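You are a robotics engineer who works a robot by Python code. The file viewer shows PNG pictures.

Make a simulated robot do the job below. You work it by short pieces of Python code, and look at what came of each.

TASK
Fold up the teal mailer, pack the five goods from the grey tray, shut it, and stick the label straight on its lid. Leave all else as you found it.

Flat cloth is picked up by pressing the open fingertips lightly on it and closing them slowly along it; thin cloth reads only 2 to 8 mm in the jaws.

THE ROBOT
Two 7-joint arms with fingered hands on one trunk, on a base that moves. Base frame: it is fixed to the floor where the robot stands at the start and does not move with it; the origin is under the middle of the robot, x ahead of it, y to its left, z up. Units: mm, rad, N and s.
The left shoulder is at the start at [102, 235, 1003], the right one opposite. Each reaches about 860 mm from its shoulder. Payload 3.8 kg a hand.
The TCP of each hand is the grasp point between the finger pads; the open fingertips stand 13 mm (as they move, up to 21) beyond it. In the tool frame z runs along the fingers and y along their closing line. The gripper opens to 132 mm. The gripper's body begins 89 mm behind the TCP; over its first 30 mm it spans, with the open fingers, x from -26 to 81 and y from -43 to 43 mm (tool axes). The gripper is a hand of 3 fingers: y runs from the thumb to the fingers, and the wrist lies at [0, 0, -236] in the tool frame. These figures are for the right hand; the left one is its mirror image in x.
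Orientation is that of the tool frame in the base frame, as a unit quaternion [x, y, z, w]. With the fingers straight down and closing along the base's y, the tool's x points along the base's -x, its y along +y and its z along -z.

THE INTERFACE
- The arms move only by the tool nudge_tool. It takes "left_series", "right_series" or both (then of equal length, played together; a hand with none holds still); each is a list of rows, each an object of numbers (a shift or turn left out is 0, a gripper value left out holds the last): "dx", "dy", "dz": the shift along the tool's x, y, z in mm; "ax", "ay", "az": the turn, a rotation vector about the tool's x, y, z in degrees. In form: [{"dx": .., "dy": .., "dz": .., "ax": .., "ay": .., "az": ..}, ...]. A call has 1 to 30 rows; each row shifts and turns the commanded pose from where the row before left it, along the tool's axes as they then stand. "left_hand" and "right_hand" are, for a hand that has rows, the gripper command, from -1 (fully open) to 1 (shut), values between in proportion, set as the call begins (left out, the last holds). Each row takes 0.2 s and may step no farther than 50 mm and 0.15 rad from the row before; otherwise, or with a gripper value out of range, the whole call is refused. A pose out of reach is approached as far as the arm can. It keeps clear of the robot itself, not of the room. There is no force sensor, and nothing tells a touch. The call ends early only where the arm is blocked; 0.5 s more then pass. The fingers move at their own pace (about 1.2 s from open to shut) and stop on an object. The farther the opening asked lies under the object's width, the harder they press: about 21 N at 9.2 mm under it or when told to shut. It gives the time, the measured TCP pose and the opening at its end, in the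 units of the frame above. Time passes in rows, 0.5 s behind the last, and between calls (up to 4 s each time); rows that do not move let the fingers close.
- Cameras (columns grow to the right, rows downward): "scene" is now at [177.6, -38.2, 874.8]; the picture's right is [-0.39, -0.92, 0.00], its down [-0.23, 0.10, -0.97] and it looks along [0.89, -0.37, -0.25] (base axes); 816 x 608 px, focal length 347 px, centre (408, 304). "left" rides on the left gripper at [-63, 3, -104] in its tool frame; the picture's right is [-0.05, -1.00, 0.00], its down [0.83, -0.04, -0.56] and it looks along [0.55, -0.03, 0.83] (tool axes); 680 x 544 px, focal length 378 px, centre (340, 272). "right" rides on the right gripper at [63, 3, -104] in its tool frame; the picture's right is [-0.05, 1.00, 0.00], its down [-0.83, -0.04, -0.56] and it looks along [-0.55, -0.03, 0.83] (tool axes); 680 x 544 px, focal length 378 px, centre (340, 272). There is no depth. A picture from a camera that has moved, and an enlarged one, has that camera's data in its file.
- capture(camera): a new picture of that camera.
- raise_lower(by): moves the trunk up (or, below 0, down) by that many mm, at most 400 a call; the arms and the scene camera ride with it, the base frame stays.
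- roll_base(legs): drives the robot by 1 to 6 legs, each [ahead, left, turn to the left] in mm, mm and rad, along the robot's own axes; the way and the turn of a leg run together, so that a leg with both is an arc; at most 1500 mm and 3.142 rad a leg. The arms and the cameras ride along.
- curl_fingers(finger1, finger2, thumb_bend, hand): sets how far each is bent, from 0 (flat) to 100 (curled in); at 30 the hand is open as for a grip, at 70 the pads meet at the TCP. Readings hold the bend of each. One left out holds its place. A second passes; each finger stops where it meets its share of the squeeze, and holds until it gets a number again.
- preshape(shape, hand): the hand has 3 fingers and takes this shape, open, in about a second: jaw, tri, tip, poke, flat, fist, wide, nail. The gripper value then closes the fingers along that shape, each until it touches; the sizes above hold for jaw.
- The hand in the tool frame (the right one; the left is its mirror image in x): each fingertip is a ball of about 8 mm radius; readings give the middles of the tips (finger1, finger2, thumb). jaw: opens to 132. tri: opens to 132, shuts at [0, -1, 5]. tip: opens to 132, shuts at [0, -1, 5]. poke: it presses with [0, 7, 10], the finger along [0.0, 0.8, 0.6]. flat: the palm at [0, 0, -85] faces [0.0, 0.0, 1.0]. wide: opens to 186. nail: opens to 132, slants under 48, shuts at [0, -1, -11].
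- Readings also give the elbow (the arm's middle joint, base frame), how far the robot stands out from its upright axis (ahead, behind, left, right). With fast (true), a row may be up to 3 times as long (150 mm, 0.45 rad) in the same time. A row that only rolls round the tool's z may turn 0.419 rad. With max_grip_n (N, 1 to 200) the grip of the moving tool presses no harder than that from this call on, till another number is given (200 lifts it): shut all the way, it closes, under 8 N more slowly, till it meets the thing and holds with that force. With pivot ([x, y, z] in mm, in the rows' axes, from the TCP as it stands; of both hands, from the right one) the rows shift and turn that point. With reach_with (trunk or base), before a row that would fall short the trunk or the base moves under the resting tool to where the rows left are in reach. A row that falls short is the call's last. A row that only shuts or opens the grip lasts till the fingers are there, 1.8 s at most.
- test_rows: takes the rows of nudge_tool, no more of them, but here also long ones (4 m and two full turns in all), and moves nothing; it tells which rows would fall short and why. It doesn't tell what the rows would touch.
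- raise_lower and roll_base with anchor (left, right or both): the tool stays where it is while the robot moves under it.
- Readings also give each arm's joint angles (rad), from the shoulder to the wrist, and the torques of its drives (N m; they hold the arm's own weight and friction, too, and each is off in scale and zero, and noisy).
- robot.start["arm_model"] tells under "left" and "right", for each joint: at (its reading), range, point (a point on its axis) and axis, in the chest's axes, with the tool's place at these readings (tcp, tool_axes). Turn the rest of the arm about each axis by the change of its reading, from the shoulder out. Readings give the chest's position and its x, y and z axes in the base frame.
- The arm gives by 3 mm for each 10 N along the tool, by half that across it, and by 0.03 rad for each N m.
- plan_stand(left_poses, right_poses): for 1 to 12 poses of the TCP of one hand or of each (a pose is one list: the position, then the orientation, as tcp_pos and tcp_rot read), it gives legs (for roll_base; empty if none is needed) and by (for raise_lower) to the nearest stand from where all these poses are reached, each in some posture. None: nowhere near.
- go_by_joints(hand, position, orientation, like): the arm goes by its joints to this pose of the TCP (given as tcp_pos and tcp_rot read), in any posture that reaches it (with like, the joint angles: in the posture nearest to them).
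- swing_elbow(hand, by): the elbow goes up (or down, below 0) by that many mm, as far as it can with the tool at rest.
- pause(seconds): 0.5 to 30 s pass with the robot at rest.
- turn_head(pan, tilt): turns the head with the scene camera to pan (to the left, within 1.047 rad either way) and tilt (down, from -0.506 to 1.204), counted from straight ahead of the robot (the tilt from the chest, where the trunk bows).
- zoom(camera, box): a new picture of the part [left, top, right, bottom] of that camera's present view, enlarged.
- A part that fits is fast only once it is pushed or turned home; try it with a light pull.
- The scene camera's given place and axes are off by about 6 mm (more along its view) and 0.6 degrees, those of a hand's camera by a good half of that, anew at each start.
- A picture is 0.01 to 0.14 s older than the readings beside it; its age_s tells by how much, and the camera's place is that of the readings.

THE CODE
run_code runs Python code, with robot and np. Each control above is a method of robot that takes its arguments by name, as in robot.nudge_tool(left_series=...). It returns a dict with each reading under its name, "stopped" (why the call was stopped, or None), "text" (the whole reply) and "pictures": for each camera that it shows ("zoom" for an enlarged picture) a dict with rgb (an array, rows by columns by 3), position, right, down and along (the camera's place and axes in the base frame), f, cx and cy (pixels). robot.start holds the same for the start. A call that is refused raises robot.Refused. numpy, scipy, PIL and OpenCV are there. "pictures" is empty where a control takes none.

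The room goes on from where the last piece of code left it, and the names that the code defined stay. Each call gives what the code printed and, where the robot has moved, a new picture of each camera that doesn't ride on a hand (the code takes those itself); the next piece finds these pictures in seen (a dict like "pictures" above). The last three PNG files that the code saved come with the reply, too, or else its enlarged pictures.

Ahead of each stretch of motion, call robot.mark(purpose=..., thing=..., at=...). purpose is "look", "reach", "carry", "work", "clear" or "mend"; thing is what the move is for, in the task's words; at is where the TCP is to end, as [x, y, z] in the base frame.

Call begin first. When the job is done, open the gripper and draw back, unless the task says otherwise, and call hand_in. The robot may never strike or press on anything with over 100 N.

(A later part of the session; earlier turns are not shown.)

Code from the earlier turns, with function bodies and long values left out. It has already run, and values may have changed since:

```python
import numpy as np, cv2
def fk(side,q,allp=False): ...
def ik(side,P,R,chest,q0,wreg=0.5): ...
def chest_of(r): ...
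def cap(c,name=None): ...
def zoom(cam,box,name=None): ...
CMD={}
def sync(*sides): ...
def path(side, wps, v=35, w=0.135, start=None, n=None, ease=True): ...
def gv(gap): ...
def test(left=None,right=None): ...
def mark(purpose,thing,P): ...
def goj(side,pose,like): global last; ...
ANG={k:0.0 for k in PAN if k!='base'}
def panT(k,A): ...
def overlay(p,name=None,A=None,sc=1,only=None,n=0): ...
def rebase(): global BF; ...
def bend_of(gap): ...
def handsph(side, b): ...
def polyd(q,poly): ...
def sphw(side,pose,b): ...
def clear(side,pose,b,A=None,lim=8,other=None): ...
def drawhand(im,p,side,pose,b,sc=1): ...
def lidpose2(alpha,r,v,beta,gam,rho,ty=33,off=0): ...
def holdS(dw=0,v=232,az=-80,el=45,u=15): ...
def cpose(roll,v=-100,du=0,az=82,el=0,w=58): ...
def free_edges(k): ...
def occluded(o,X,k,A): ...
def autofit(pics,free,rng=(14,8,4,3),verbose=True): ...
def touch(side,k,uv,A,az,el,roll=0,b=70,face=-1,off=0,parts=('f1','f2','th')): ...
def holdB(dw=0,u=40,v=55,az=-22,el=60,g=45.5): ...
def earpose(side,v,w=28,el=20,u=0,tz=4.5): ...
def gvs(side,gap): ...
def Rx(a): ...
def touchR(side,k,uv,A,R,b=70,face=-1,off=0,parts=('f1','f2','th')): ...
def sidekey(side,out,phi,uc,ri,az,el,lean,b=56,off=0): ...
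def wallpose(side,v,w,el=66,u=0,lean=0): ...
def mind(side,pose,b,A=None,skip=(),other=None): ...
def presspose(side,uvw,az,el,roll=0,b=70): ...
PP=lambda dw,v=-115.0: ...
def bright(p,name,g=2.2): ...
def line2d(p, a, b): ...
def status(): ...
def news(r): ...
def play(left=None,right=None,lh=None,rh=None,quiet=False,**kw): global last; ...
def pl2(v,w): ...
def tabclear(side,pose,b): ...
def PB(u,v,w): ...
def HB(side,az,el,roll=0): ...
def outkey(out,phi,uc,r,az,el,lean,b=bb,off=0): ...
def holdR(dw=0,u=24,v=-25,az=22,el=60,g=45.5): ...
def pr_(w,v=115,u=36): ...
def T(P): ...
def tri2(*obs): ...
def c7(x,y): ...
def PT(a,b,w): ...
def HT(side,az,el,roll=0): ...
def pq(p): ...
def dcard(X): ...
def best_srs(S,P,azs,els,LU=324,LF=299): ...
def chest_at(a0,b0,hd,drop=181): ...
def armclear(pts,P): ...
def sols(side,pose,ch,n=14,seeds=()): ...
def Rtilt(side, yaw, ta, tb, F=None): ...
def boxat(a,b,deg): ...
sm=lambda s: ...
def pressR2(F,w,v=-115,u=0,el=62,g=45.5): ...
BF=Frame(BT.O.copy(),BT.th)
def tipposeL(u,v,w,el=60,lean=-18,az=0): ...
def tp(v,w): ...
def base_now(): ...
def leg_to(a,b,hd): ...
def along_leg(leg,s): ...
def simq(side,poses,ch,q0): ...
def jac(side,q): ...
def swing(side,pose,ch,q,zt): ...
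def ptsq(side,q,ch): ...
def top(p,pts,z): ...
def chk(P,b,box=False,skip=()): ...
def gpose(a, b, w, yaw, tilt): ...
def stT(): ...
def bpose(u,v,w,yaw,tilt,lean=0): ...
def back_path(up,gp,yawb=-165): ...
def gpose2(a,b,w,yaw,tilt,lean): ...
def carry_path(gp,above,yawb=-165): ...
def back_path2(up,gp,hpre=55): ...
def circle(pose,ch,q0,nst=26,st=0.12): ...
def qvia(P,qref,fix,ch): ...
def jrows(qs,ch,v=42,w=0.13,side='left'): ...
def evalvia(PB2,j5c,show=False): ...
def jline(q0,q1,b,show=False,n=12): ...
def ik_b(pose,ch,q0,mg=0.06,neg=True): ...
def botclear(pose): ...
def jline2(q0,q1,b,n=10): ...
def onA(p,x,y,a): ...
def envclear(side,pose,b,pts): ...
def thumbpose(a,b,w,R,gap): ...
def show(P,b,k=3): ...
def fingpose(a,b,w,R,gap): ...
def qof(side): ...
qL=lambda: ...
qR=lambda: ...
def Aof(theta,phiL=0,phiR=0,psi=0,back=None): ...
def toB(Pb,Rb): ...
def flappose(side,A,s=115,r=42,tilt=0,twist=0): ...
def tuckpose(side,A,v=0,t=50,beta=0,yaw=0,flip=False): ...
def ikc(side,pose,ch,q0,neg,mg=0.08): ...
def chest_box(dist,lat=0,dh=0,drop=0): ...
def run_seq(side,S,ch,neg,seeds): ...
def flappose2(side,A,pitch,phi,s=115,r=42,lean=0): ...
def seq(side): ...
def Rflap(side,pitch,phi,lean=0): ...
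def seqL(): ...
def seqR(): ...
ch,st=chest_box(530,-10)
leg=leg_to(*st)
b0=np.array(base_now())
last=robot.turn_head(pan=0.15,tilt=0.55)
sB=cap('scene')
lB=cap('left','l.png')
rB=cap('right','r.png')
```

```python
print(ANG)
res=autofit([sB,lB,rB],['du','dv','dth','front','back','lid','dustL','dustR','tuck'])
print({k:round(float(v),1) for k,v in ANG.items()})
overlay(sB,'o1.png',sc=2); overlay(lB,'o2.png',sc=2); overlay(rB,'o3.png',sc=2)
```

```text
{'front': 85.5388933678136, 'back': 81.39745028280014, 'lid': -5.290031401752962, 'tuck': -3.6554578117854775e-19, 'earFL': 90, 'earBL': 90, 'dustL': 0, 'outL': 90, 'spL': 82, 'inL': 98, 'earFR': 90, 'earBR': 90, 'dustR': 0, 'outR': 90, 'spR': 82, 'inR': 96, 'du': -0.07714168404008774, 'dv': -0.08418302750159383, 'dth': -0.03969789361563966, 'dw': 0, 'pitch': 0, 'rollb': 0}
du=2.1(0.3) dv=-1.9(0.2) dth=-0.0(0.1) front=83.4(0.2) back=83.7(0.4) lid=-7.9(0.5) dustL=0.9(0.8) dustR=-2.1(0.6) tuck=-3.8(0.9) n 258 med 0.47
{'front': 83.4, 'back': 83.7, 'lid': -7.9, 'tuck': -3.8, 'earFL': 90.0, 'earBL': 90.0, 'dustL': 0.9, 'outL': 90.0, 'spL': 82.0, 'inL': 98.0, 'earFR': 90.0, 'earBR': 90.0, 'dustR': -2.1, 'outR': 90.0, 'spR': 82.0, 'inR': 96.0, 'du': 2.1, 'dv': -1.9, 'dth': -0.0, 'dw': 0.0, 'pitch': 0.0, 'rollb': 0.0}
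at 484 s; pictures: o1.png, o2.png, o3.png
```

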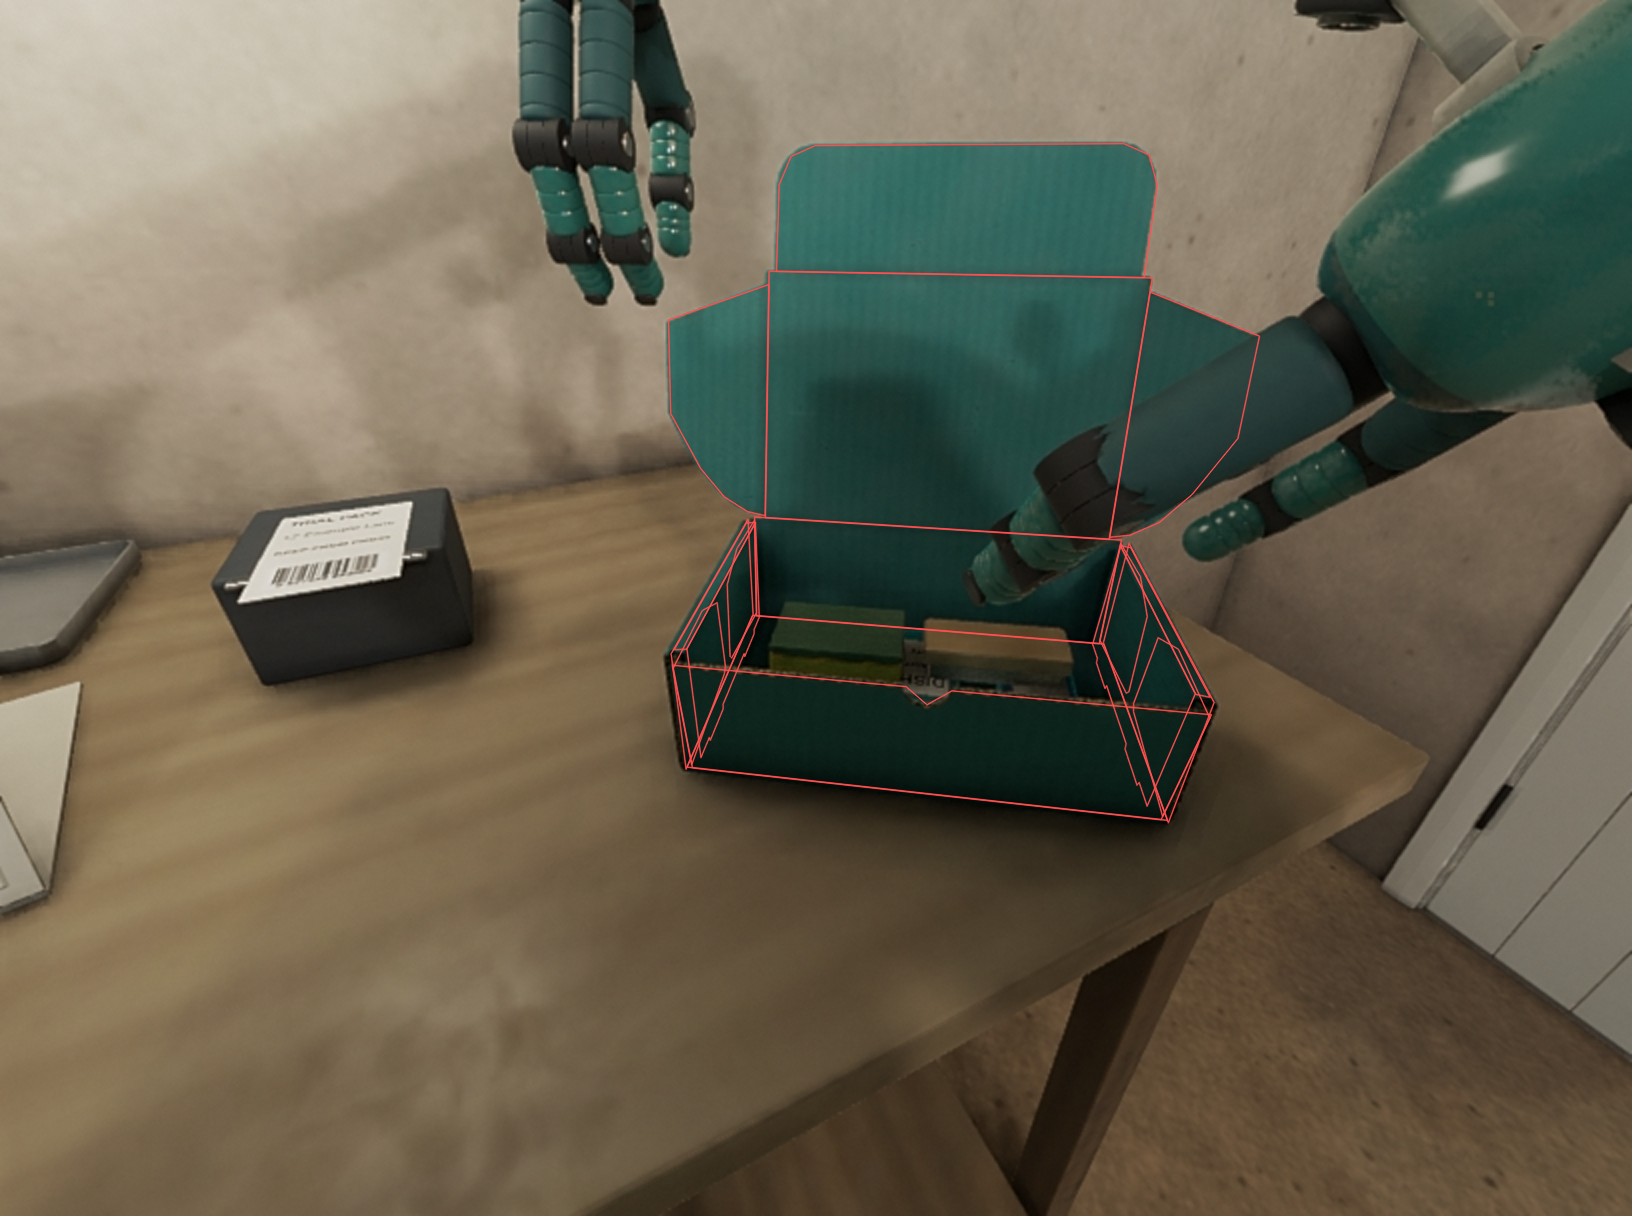

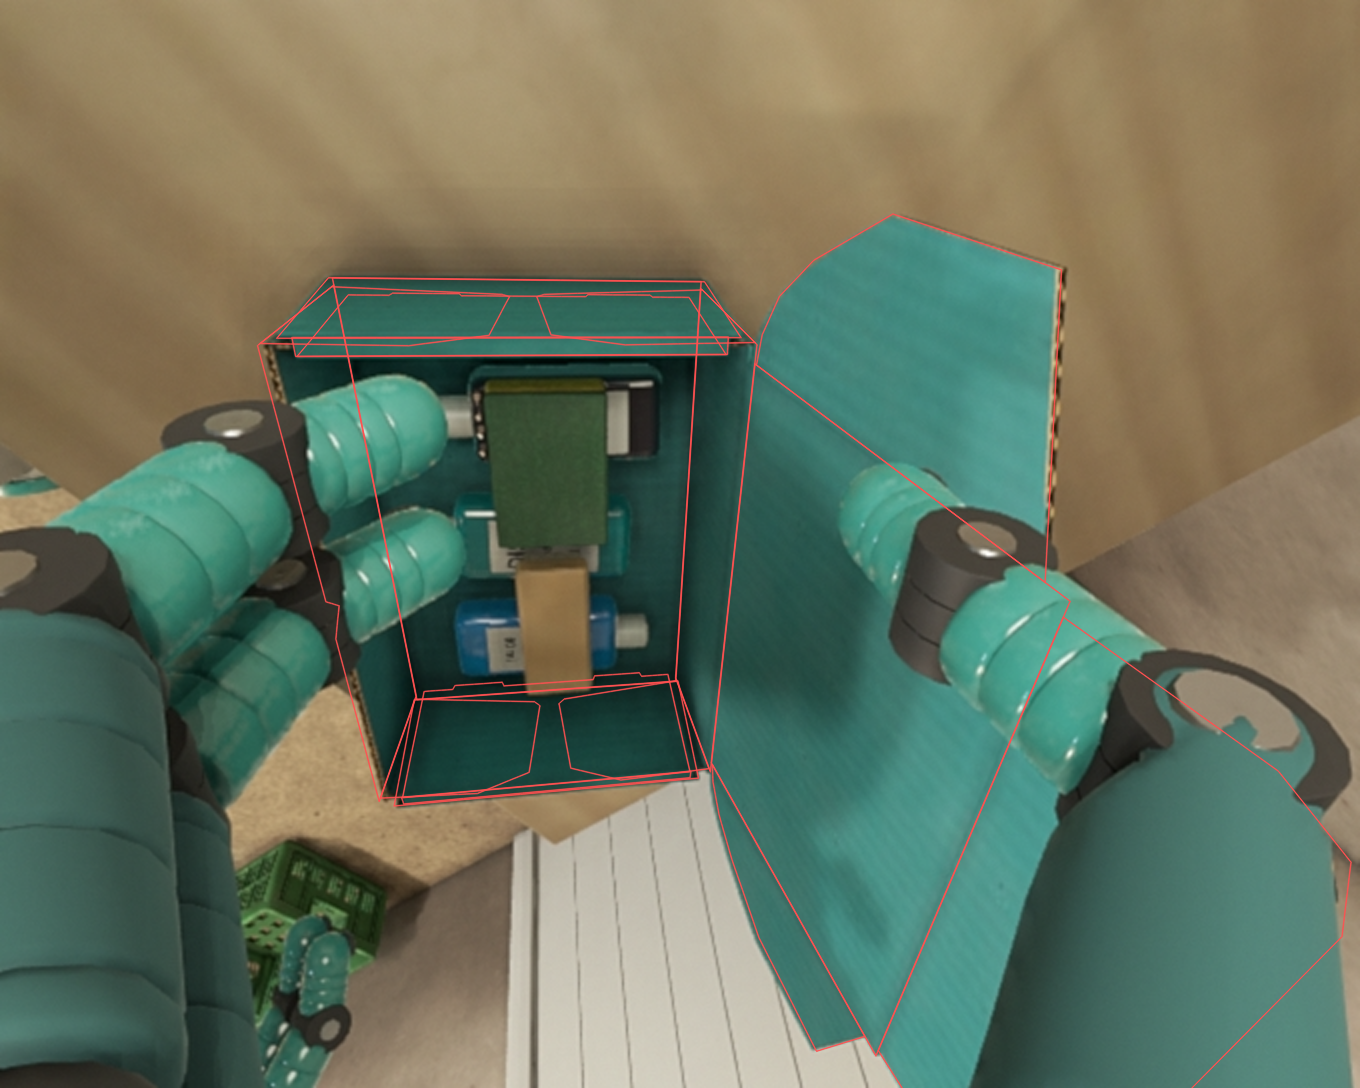

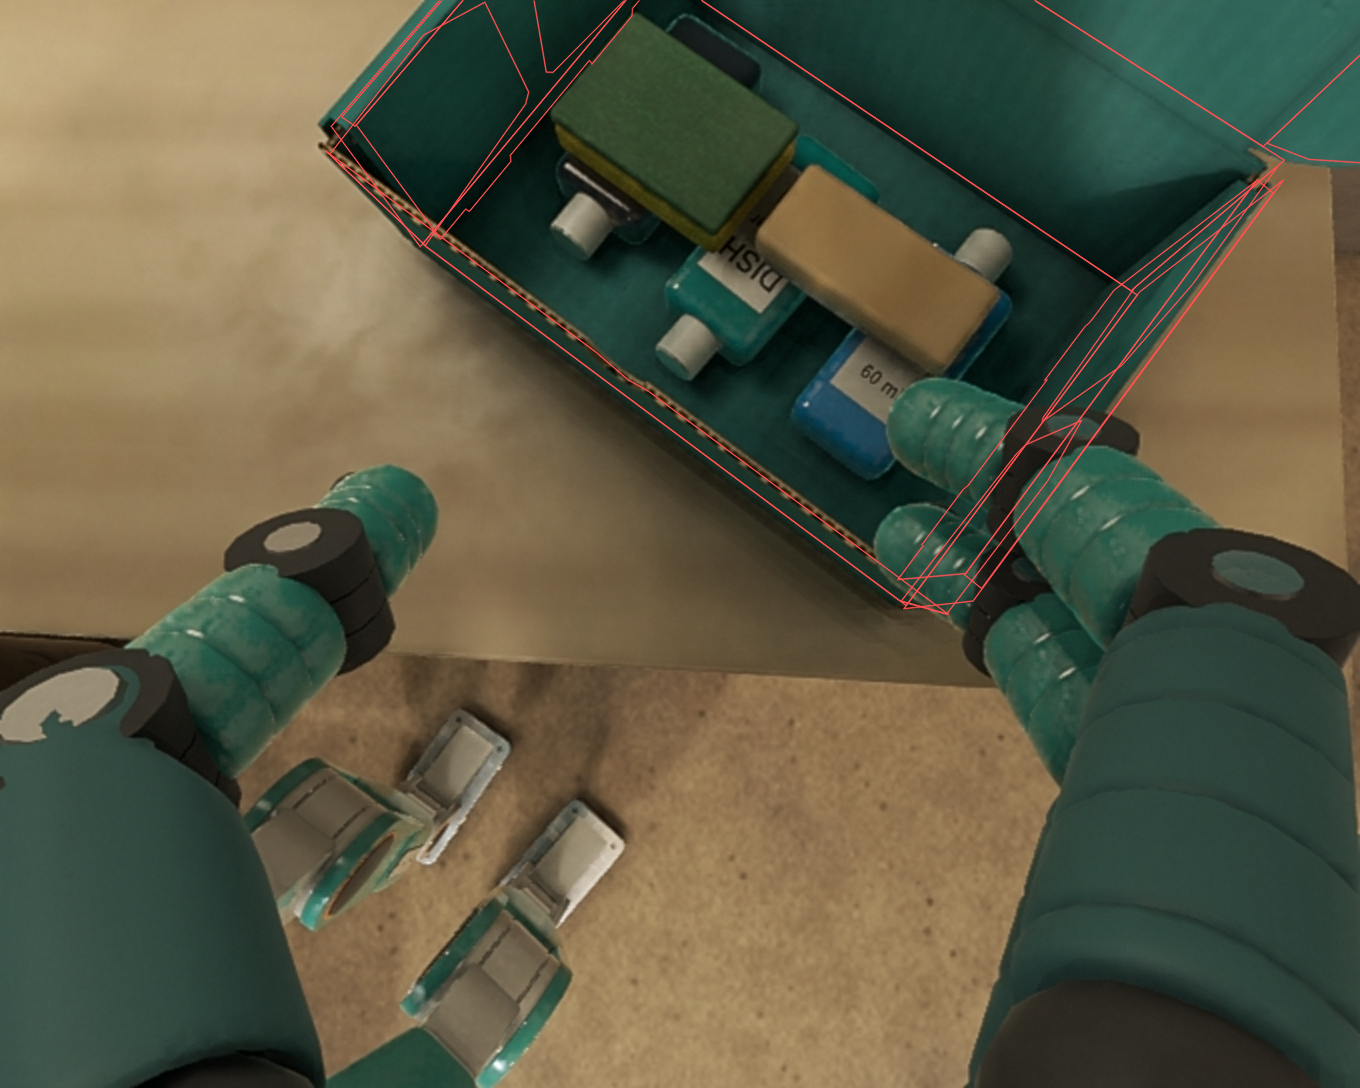

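```python
rebase(); print({k:round(float(v),1) for k,v in ANG.items()})
ANG['dustL']=0; ANG['dustR']=0
ch=chest_of(last)
preR=toB(np.array([35,-152,240.]),Rflap('right',8,0))
q1,e,pts=ik('right',*preR,ch,np.array([1.5,0.65,-0.9,1.3,1.3,-1.75,-2.3])); print(q1.round(2),e)
q0=qR()
for f in np.linspace(0,1,11):
    q=q0+(q1-q0)*f; P_,R_=fk('right',q)[:2]; pose=(ch[0]+ch[1]@P_,ch[1]@R_)
    print(round(f,1),BF.inv(pose[0]).round(0),(BF.R.T@pose[1][:,2]).round(2),mind('right',pose,30))
```

```text
{'front': 83.4, 'back': 83.7, 'lid': -7.9, 'tuck': -3.8, 'earFL': 90.0, 'earBL': 90.0, 'dustL': 0.9, 'outL': 90.0, 'spL': 82.0, 'inL': 98.0, 'earFR': 90.0, 'earBR': 90.0, 'dustR': -2.1, 'outR': 90.0, 'spR': 82.0, 'inR': 96.0, 'du': 0.0, 'dv': 0.0, 'dth': 0.0, 'dw': 0.0, 'pitch': 0.0, 'rollb': 0.0}
[ 1.5  0.7 -0.9  1.3  1.3 -1.8 -2.3] 0.00017774714775120983
0.0 [-119.  -50.  169.] [ 0.5  0.4 -0.8] (72.8, 'f2T-spR')
0.1 [-107.  -46.  160.] [ 0.4  0.4 -0.8] (87.9, 'f2T-spR')
0.2 [-93. -45. 153.] [ 0.4  0.3 -0.9] (78.0, 'thT-front')
0.3 [-79. -50. 149.] [ 0.3  0.3 -0.9] (56.0, 'thT-front')
0.4 [-63. -57. 149.] [ 0.3  0.2 -0.9] (39.4, 'thT-front')
0.5 [-46. -69. 153.] [ 0.3  0.2 -0.9] (50.4, 'thT-spR')
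0.6 [-29. -82. 161.] [ 0.2  0.1 -1. ] (74.4, 'thT-spR')
0.7 [-12. -98. 174.] [ 0.2  0.1 -1. ] (73.2, 'thT-dustR')
0.8 [   5. -115.  192.] [ 0.2  0.  -1. ] (43.0, 'thT-dustR')
0.9 [  20. -133.  214.] [ 0.2  0.  -1. ] (25.0, 'thT-dustR')
1.0 [  35. -152.  240.] [ 0.1 -0.  -1. ] (37.3, 'thT-dustR')
at 484 s; pictures: none, as the robot has not moved
```

```python
preR=toB(np.array([18,-152,238.]),Rflap('right',8,0))
q1,e,pts=ik('right',*preR,ch,q1)
mark('reach','mailer dust flaps',flappose2('right',Aof(-14),6,0)[0])
last=robot.preshape(shape='jaw',hand='right'); sync()
r=goj('right',preR,q1); 
status()
sB=cap('scene'); lB=cap('left'); rB=cap('right','r.png')
```

```text
left tcp [ 24.7 147.9 237.6] meas-cmd [ 0.1 -0.1  0. ] [0. 0. 0.] gap 61.1 q [1.45, 0.77, -0.84, 1.42, -1.82, 1.81, 0.87] tq [15.8, 5.6, 5.1, 0.7, -0.1, -0.1, 0.1]
   tips [[-12.5, 159.9, 227.0], [-12.0, 137.0, 227.1], [64.6, 147.4, 239.4]]
right tcp [  17.1 -150.8  235.8] meas-cmd [-0.9  1.2 -2.2] [-0.1 -0.1  0.1] gap 131.2 q [1.46, 0.74, -0.85, 1.44, 1.32, -1.82, -2.23] tq [16.3, 4.6, 5.5, 1.5, -0.2, 0.0, 0.0]
   tips [[-55.8, -162.2, 221.1], [-55.3, -138.6, 220.2], [91.6, -150.9, 242.4]]
at 491 s; pictures: scene, r.png
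```

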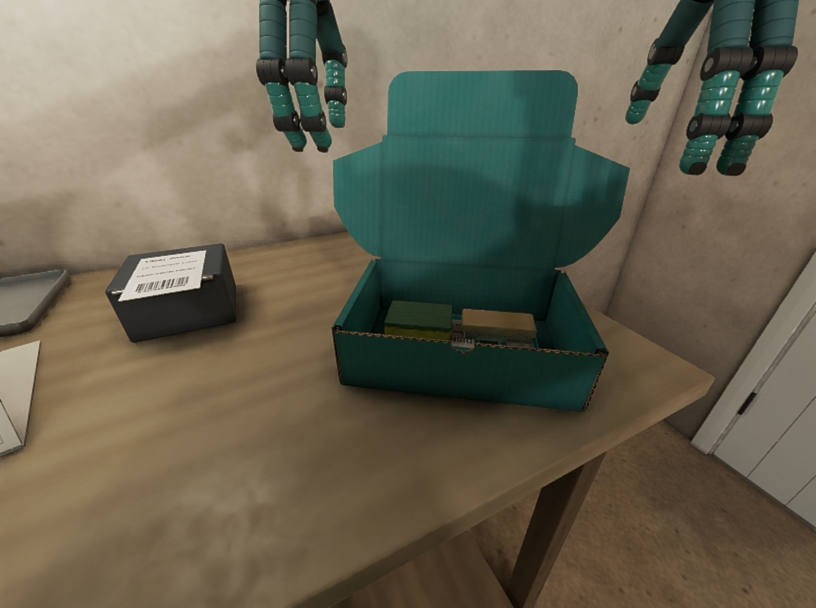

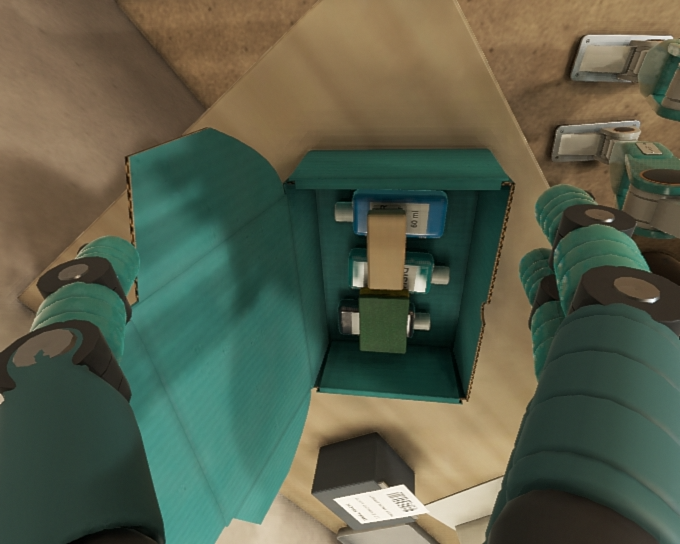

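```python
res=autofit([sB,lB,rB],['du','dv','dth','front','back','lid','dustL','dustR','tuck']); rebase()
th0=ANG['lid']+ANG['back']-90; print(th0)
A0=Aof(th0,ANG['dustL'],ANG['dustR'],ANG['tuck'])
P_={}
for s in ('left','right'):
    g=flappose2(s,A0,6,0,s=112); up=flappose2(s,A0,7,0,s=152); up=(up[0]-BF.R[:,0]*14,up[1])
    P_[s]=path(s,[up,g+(14,)],n=9)
    print(s,[BF.inv(p[0]).round(0).tolist() for p in P_[s]])
    print([mind(s,p,54) for p in P_[s]])
    o=simq(s,P_[s],chest_of(last),qL() if s=='left' else qR()); print(o[-1][0].round(2),o[-1][1])
print(test(P_['left'],P_['right']))
```

```text
du=-0.2(0.2) dv=0.8(0.2) dth=0.2(0.1) front=86.2(0.2) back=83.0(0.3) lid=-7.0(0.5) dustL=-1.0(0.7) dustR=-0.7(0.6) tuck=-4.3(1.0) n 346 med 0.52
-13.96528674303238
left [[41.0, 148.0, 236.0], [71.0, 150.0, 233.0], [94.0, 151.0, 228.0], [106.0, 152.0, 223.0], [108.0, 152.0, 216.0], [110.0, 152.0, 208.0], [111.0, 152.0, 199.0], [111.0, 152.0, 188.0], [111.0, 152.0, 183.0]]
[(45.3, 'thT-dustL'), (25.6, 'thT-dustL'), (22.2, 'thT-dustL'), (24.4, 'thT-dustL'), (22.1, 'thT-dustL'), (20.0, 'thT-dustL'), (19.5, 'thT-dustL'), (20.7, 'thD-dustL'), (21.1, 'thD-dustL')]
[ 1.6  0.5 -0.9  0.8 -1.9  1.6  0.5] 1.8847500898728322e-05
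right [[34.0, -153.0, 237.0], [66.0, -152.0, 234.0], [91.0, -152.0, 229.0], [105.0, -152.0, 224.0], [108.0, -152.0, 217.0], [110.0, -152.0, 209.0], [111.0, -152.0, 200.0], [111.0, -152.0, 189.0], [111.0, -152.0, 183.0]]
[(51.4, 'thT-dustR'), (28.8, 'thT-dustR'), (22.4, 'thT-dustR'), (24.3, 'thT-dustR'), (22.5, 'thT-dustR'), (20.2, 'thT-dustR'), (19.4, 'thT-dustR'), (20.6, 'thD-dustR'), (21.1, 'thD-dustR')]
[ 1.6  0.5 -0.9  0.7  1.2 -1.6 -2.6] 2.210884144810896e-05
left_series every row is in reach
left fingertips at the last pose, as now bent (base frame): [[683.0, -149.0, 974.0], [666.0, -165.0, 974.0], [725.0, -216.0, 983.0]]
right_series every row is in reach
right fingertips at the last pose, as now bent (base frame): [[412.0, -338.0, 971.0], [430.0, -322.0, 971.0], [518.0, -442.0, 988.0]]
None
at 491 s; pictures: scene
```

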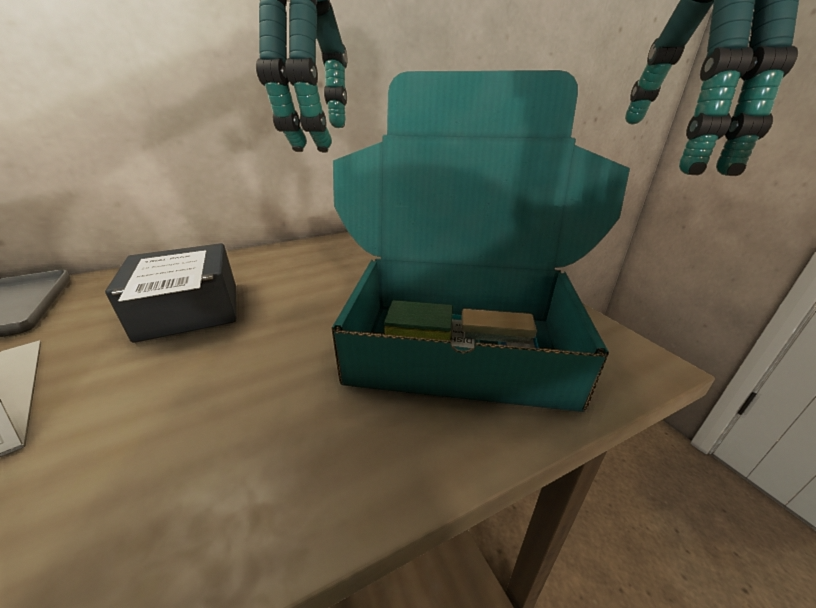

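```python
mark('reach','mailer dust flaps',P_['right'][-1][0])
r=play(left=P_['left'],right=P_['right'],lh=gv(40),rh=gv(40))
sB=cap('scene'); lB=cap('left','l.png'); rB=cap('right','r.png')
```

```text
left tcp [112.3 151.7 182. ] meas-cmd [ 1.  -0.3 -0.7] [-0.1 -0.2 -0.1] gap 39.6 q [1.56, 0.54, -1.0, 0.78, -1.84, 1.61, 0.52] tq [18.5, 6.9, 3.6, 0.8, -0.0, -0.0, 0.1]
   tips [[85.5, 163.3, 174.1], [85.0, 139.3, 173.9], [142.2, 152.1, 181.1]]
right tcp [ 110.2 -151.9  182.5] meas-cmd [-0.9  0.1 -0.2] [ 0.   0.1 -0. ] gap 40.0 q [1.56, 0.48, -0.93, 0.74, 1.22, -1.63, -2.62] tq [18.6, 5.5, 3.9, 1.8, -0.0, 0.1, -0.0]
   tips [[82.5, -163.6, 174.3], [82.2, -140.0, 174.3], [139.8, -152.7, 181.9]]
at 494 s; pictures: scene, l.png, r.png
```

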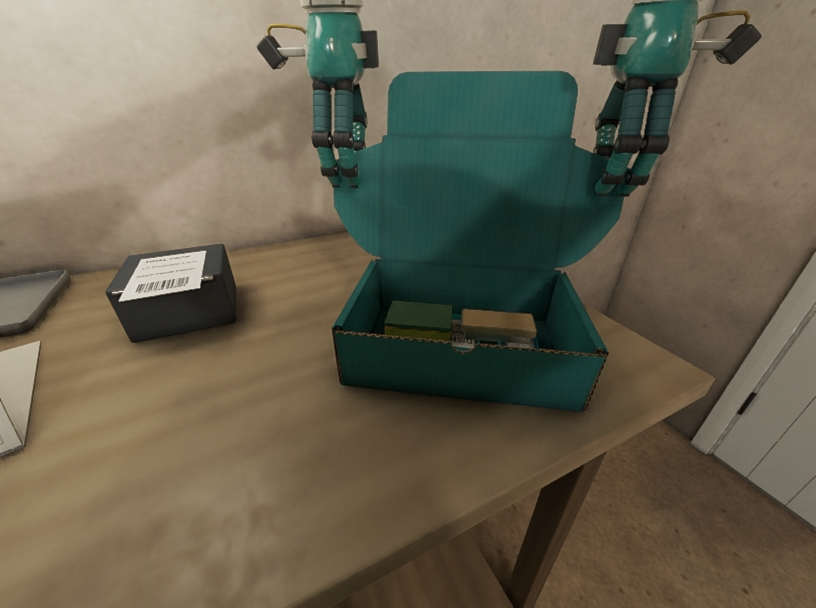

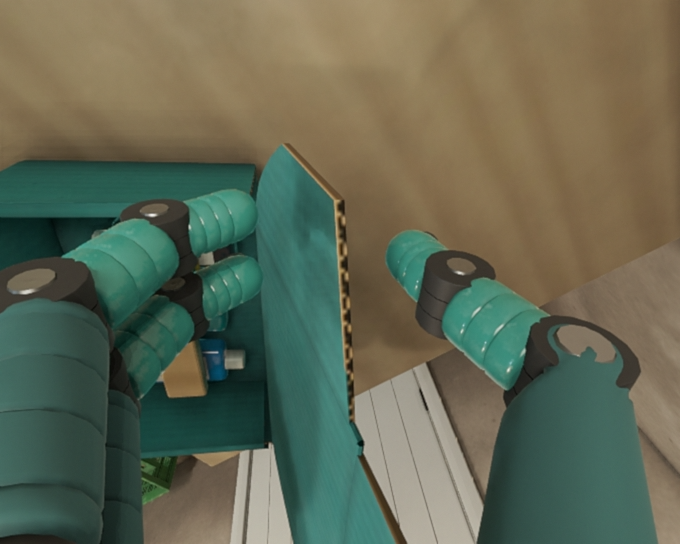

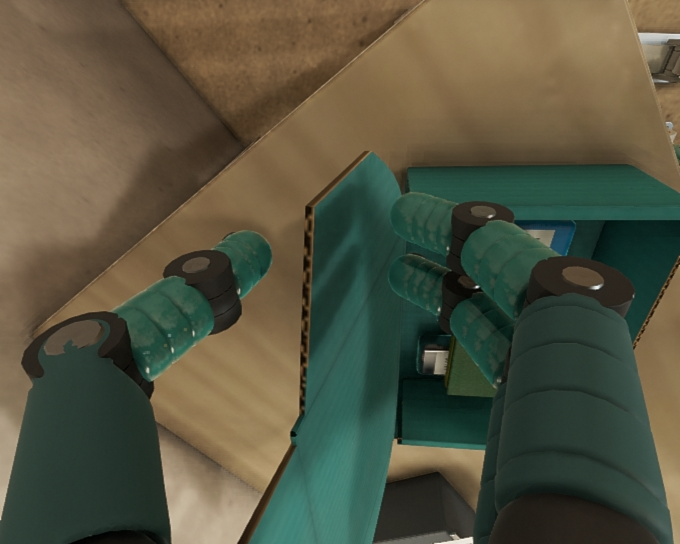

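```python
def sm(x): return x*x*(3-2*x)
N=16; F={'left':[],'right':[]}
for i in range(1,N+1):
    f=i/N; f=0.75*f+0.25*sm(f)
    ph=99*f; g=min(1,f*2.2); th=th0+(-7-th0)*g; pit=6+(2-6)*g; tw=ph*88/99
    for s in F: F[s].append(flappose2(s,Aof(th,ph,ph,ANG['tuck']),pit,tw,s=112))
for s in F:
    o=simq(s,F[s],chest_of(last),qL() if s=='left' else qR()); print(s,o[-1][0].round(2).tolist(),max(x[1] for x in o), np.abs([x[0][5] for x in o]).max())
    print(BF.inv(F[s][-1][0]).round(0), mind(s,F[s][-1],69,Aof(-7,99,99,-4),skip=('dustL','dustR')))
test(F['left'],F['right'])
mark('work','mailer dust flaps',F['right'][-1][0])
r=play(left=[CMD['left']],right=[CMD['right']],lh=1.0,rh=1.0,max_grip_n=8)
lB=cap('left','l.png'); rB=cap('right','r.png')
```

```text
left [1.5, 0.53, -0.89, 1.03, -1.88, 1.77, 2.27] 0.00037143823402359003 1.7739261027015376
[ 57. 103. 190.] (20.4, 'f2T-lid')
right [1.48, 0.45, -0.79, 0.99, 1.16, -1.82, -0.88] 0.00039046755541205416 1.8194823022355204
[  57. -103.  190.] (20.4, 'f2T-lid')
left_series every row is in reach
left fingertips at the last pose, as now bent (base frame): [[597.0, -185.0, 985.0], [613.0, -203.0, 986.0], [649.0, -158.0, 986.0]]
right_series every row is in reach
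right fingertips at the last pose, as now bent (base frame): [[483.0, -285.0, 986.0], [499.0, -302.0, 987.0], [449.0, -332.0, 987.0]]
left tcp [112.  151.7 181.5] meas-cmd [ 0.6 -0.3 -1.2] [-0.1 -0.2 -0.1] gap 1.0 q [1.56, 0.54, -1.0, 0.78, -1.84, 1.61, 0.52] tq [18.9, 6.5, 3.8, 1.0, -0.1, -0.2, 0.1]
   tips [[105.5, 164.1, 176.0], [104.3, 139.4, 175.4], [121.9, 152.2, 178.7]]
right tcp [ 110.2 -151.7  182.6] meas-cmd [-0.9  0.3 -0.1] [ 0.   0.1 -0. ] gap 2.3 q [1.56, 0.48, -0.93, 0.74, 1.22, -1.64, -2.62] tq [18.1, 5.8, 3.5, 2.2, -0.1, 0.3, 0.1]
   tips [[103.1, -163.4, 177.6], [101.7, -139.5, 176.6], [123.5, -151.3, 179.6]]
at 496 s; pictures: scene, l.png, r.png
```

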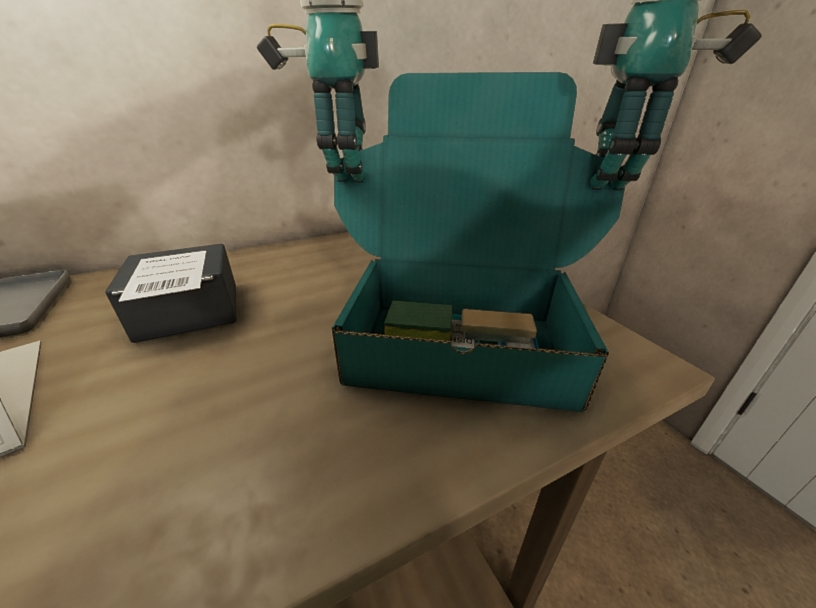

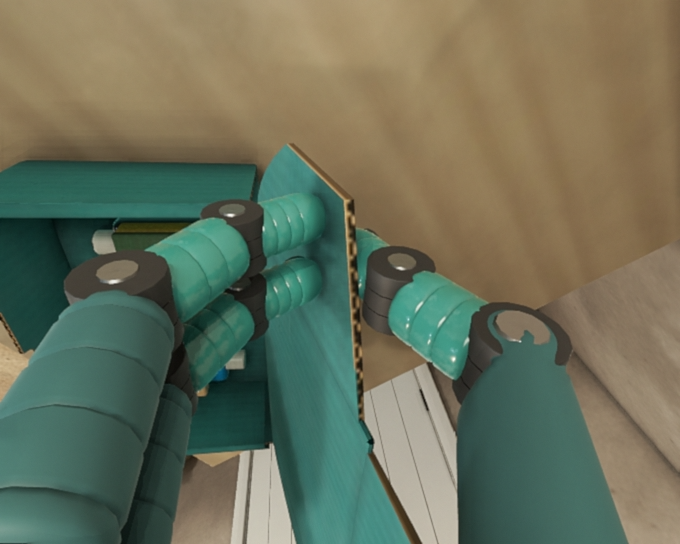

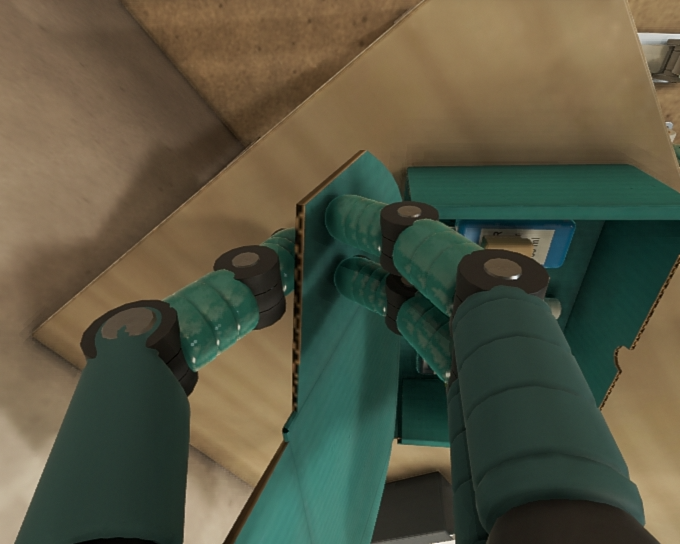

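```python
r=play(left=F['left'],right=F['right'])
sB=cap('scene'); lB=cap('left','l.png'); rB=cap('right','r.png')
```

```text
left tcp [ 57.5 104.7 189.9] meas-cmd [ 0.4  1.2 -0.4] [0.  0.1 0.5] gap 1.1 q [1.51, 0.54, -0.91, 1.03, -1.86, 1.76, 2.27] tq [18.1, 3.0, 4.4, 2.0, 0.5, -0.6, 0.0]
   tips [[45.9, 99.2, 184.4], [69.5, 98.6, 185.8], [57.4, 114.3, 186.0]]
right tcp [  56.6 -105.8  190.5] meas-cmd [-0.5 -2.4  0.2] [-0.3  0.2 -0.4] gap 2.2 q [1.49, 0.46, -0.8, 0.99, 1.17, -1.82, -0.88] tq [17.0, 3.6, 4.2, 2.6, 0.2, 0.8, 0.0]
   tips [[45.0, -100.4, 185.9], [68.6, -100.3, 186.5], [57.2, -116.3, 186.9]]
at 500 s; pictures: scene, l.png, r.png
```

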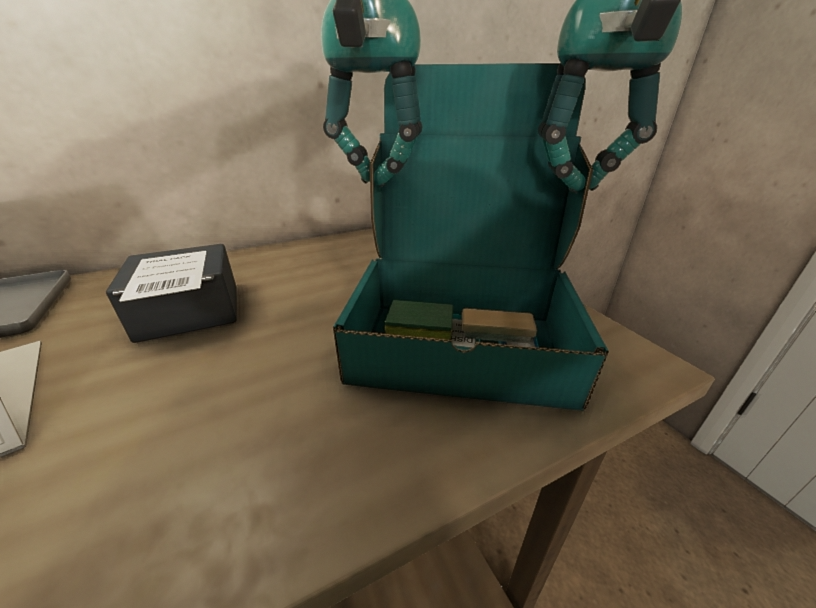

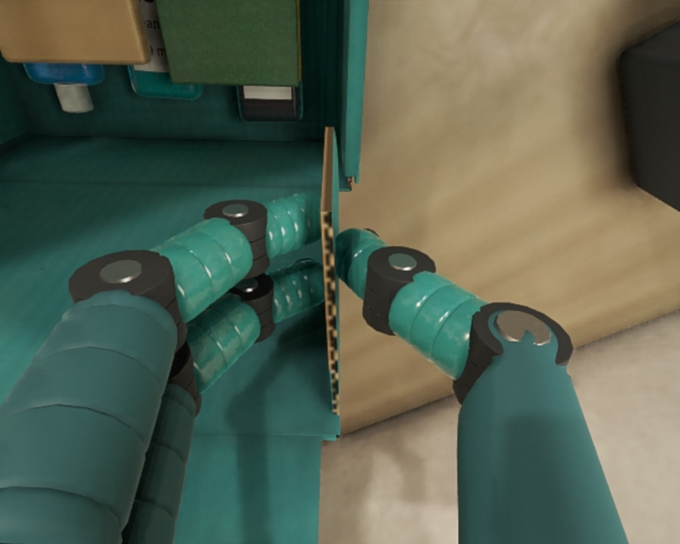

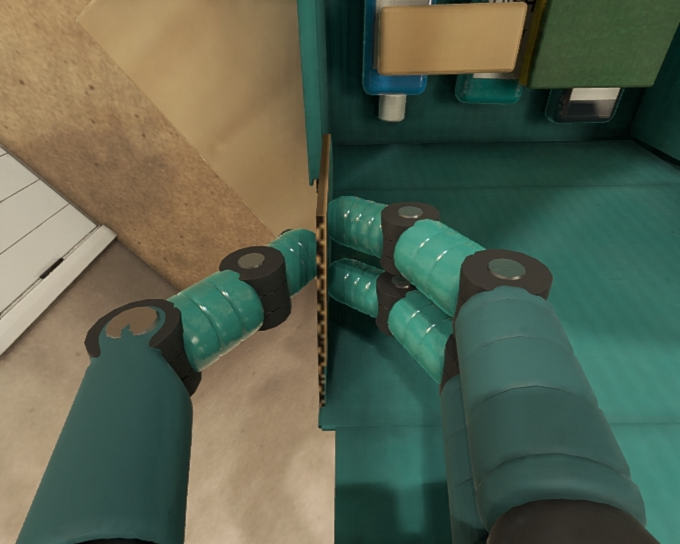

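```python
ANG.update(Aof(-7,94,93,-4))
res=autofit([sB,lB,rB],['du','dv','dth','front','back','lid','dustL','dustR','tuck'],rng=(8,5,4,3))
print(ANG['lid']+ANG['back']-90)
overlay(sB,'o1.png',sc=2,only=['lid','tuck','dustL','dustR','front','spL','spR']); overlay(lB,'o2.png',sc=2,only=['lid','tuck','dustL','dustR','front','spL','spR']); overlay(rB,'o3.png',sc=2,only=['lid','tuck','dustL','dustR','front','spL','spR'])
```

```text
du=0.8(0.8) dv=0.3(0.3) dth=-0.1(0.2) front=84.1(0.6) back=80.7(1.3) lid=2.5(2.2) dustL=93.4(0.2) dustR=92.0(0.4) tuck=-1.9(2.6) n 150 med 0.44
-6.811167537952386
at 500 s; pictures: o1.png, o2.png, o3.png
```

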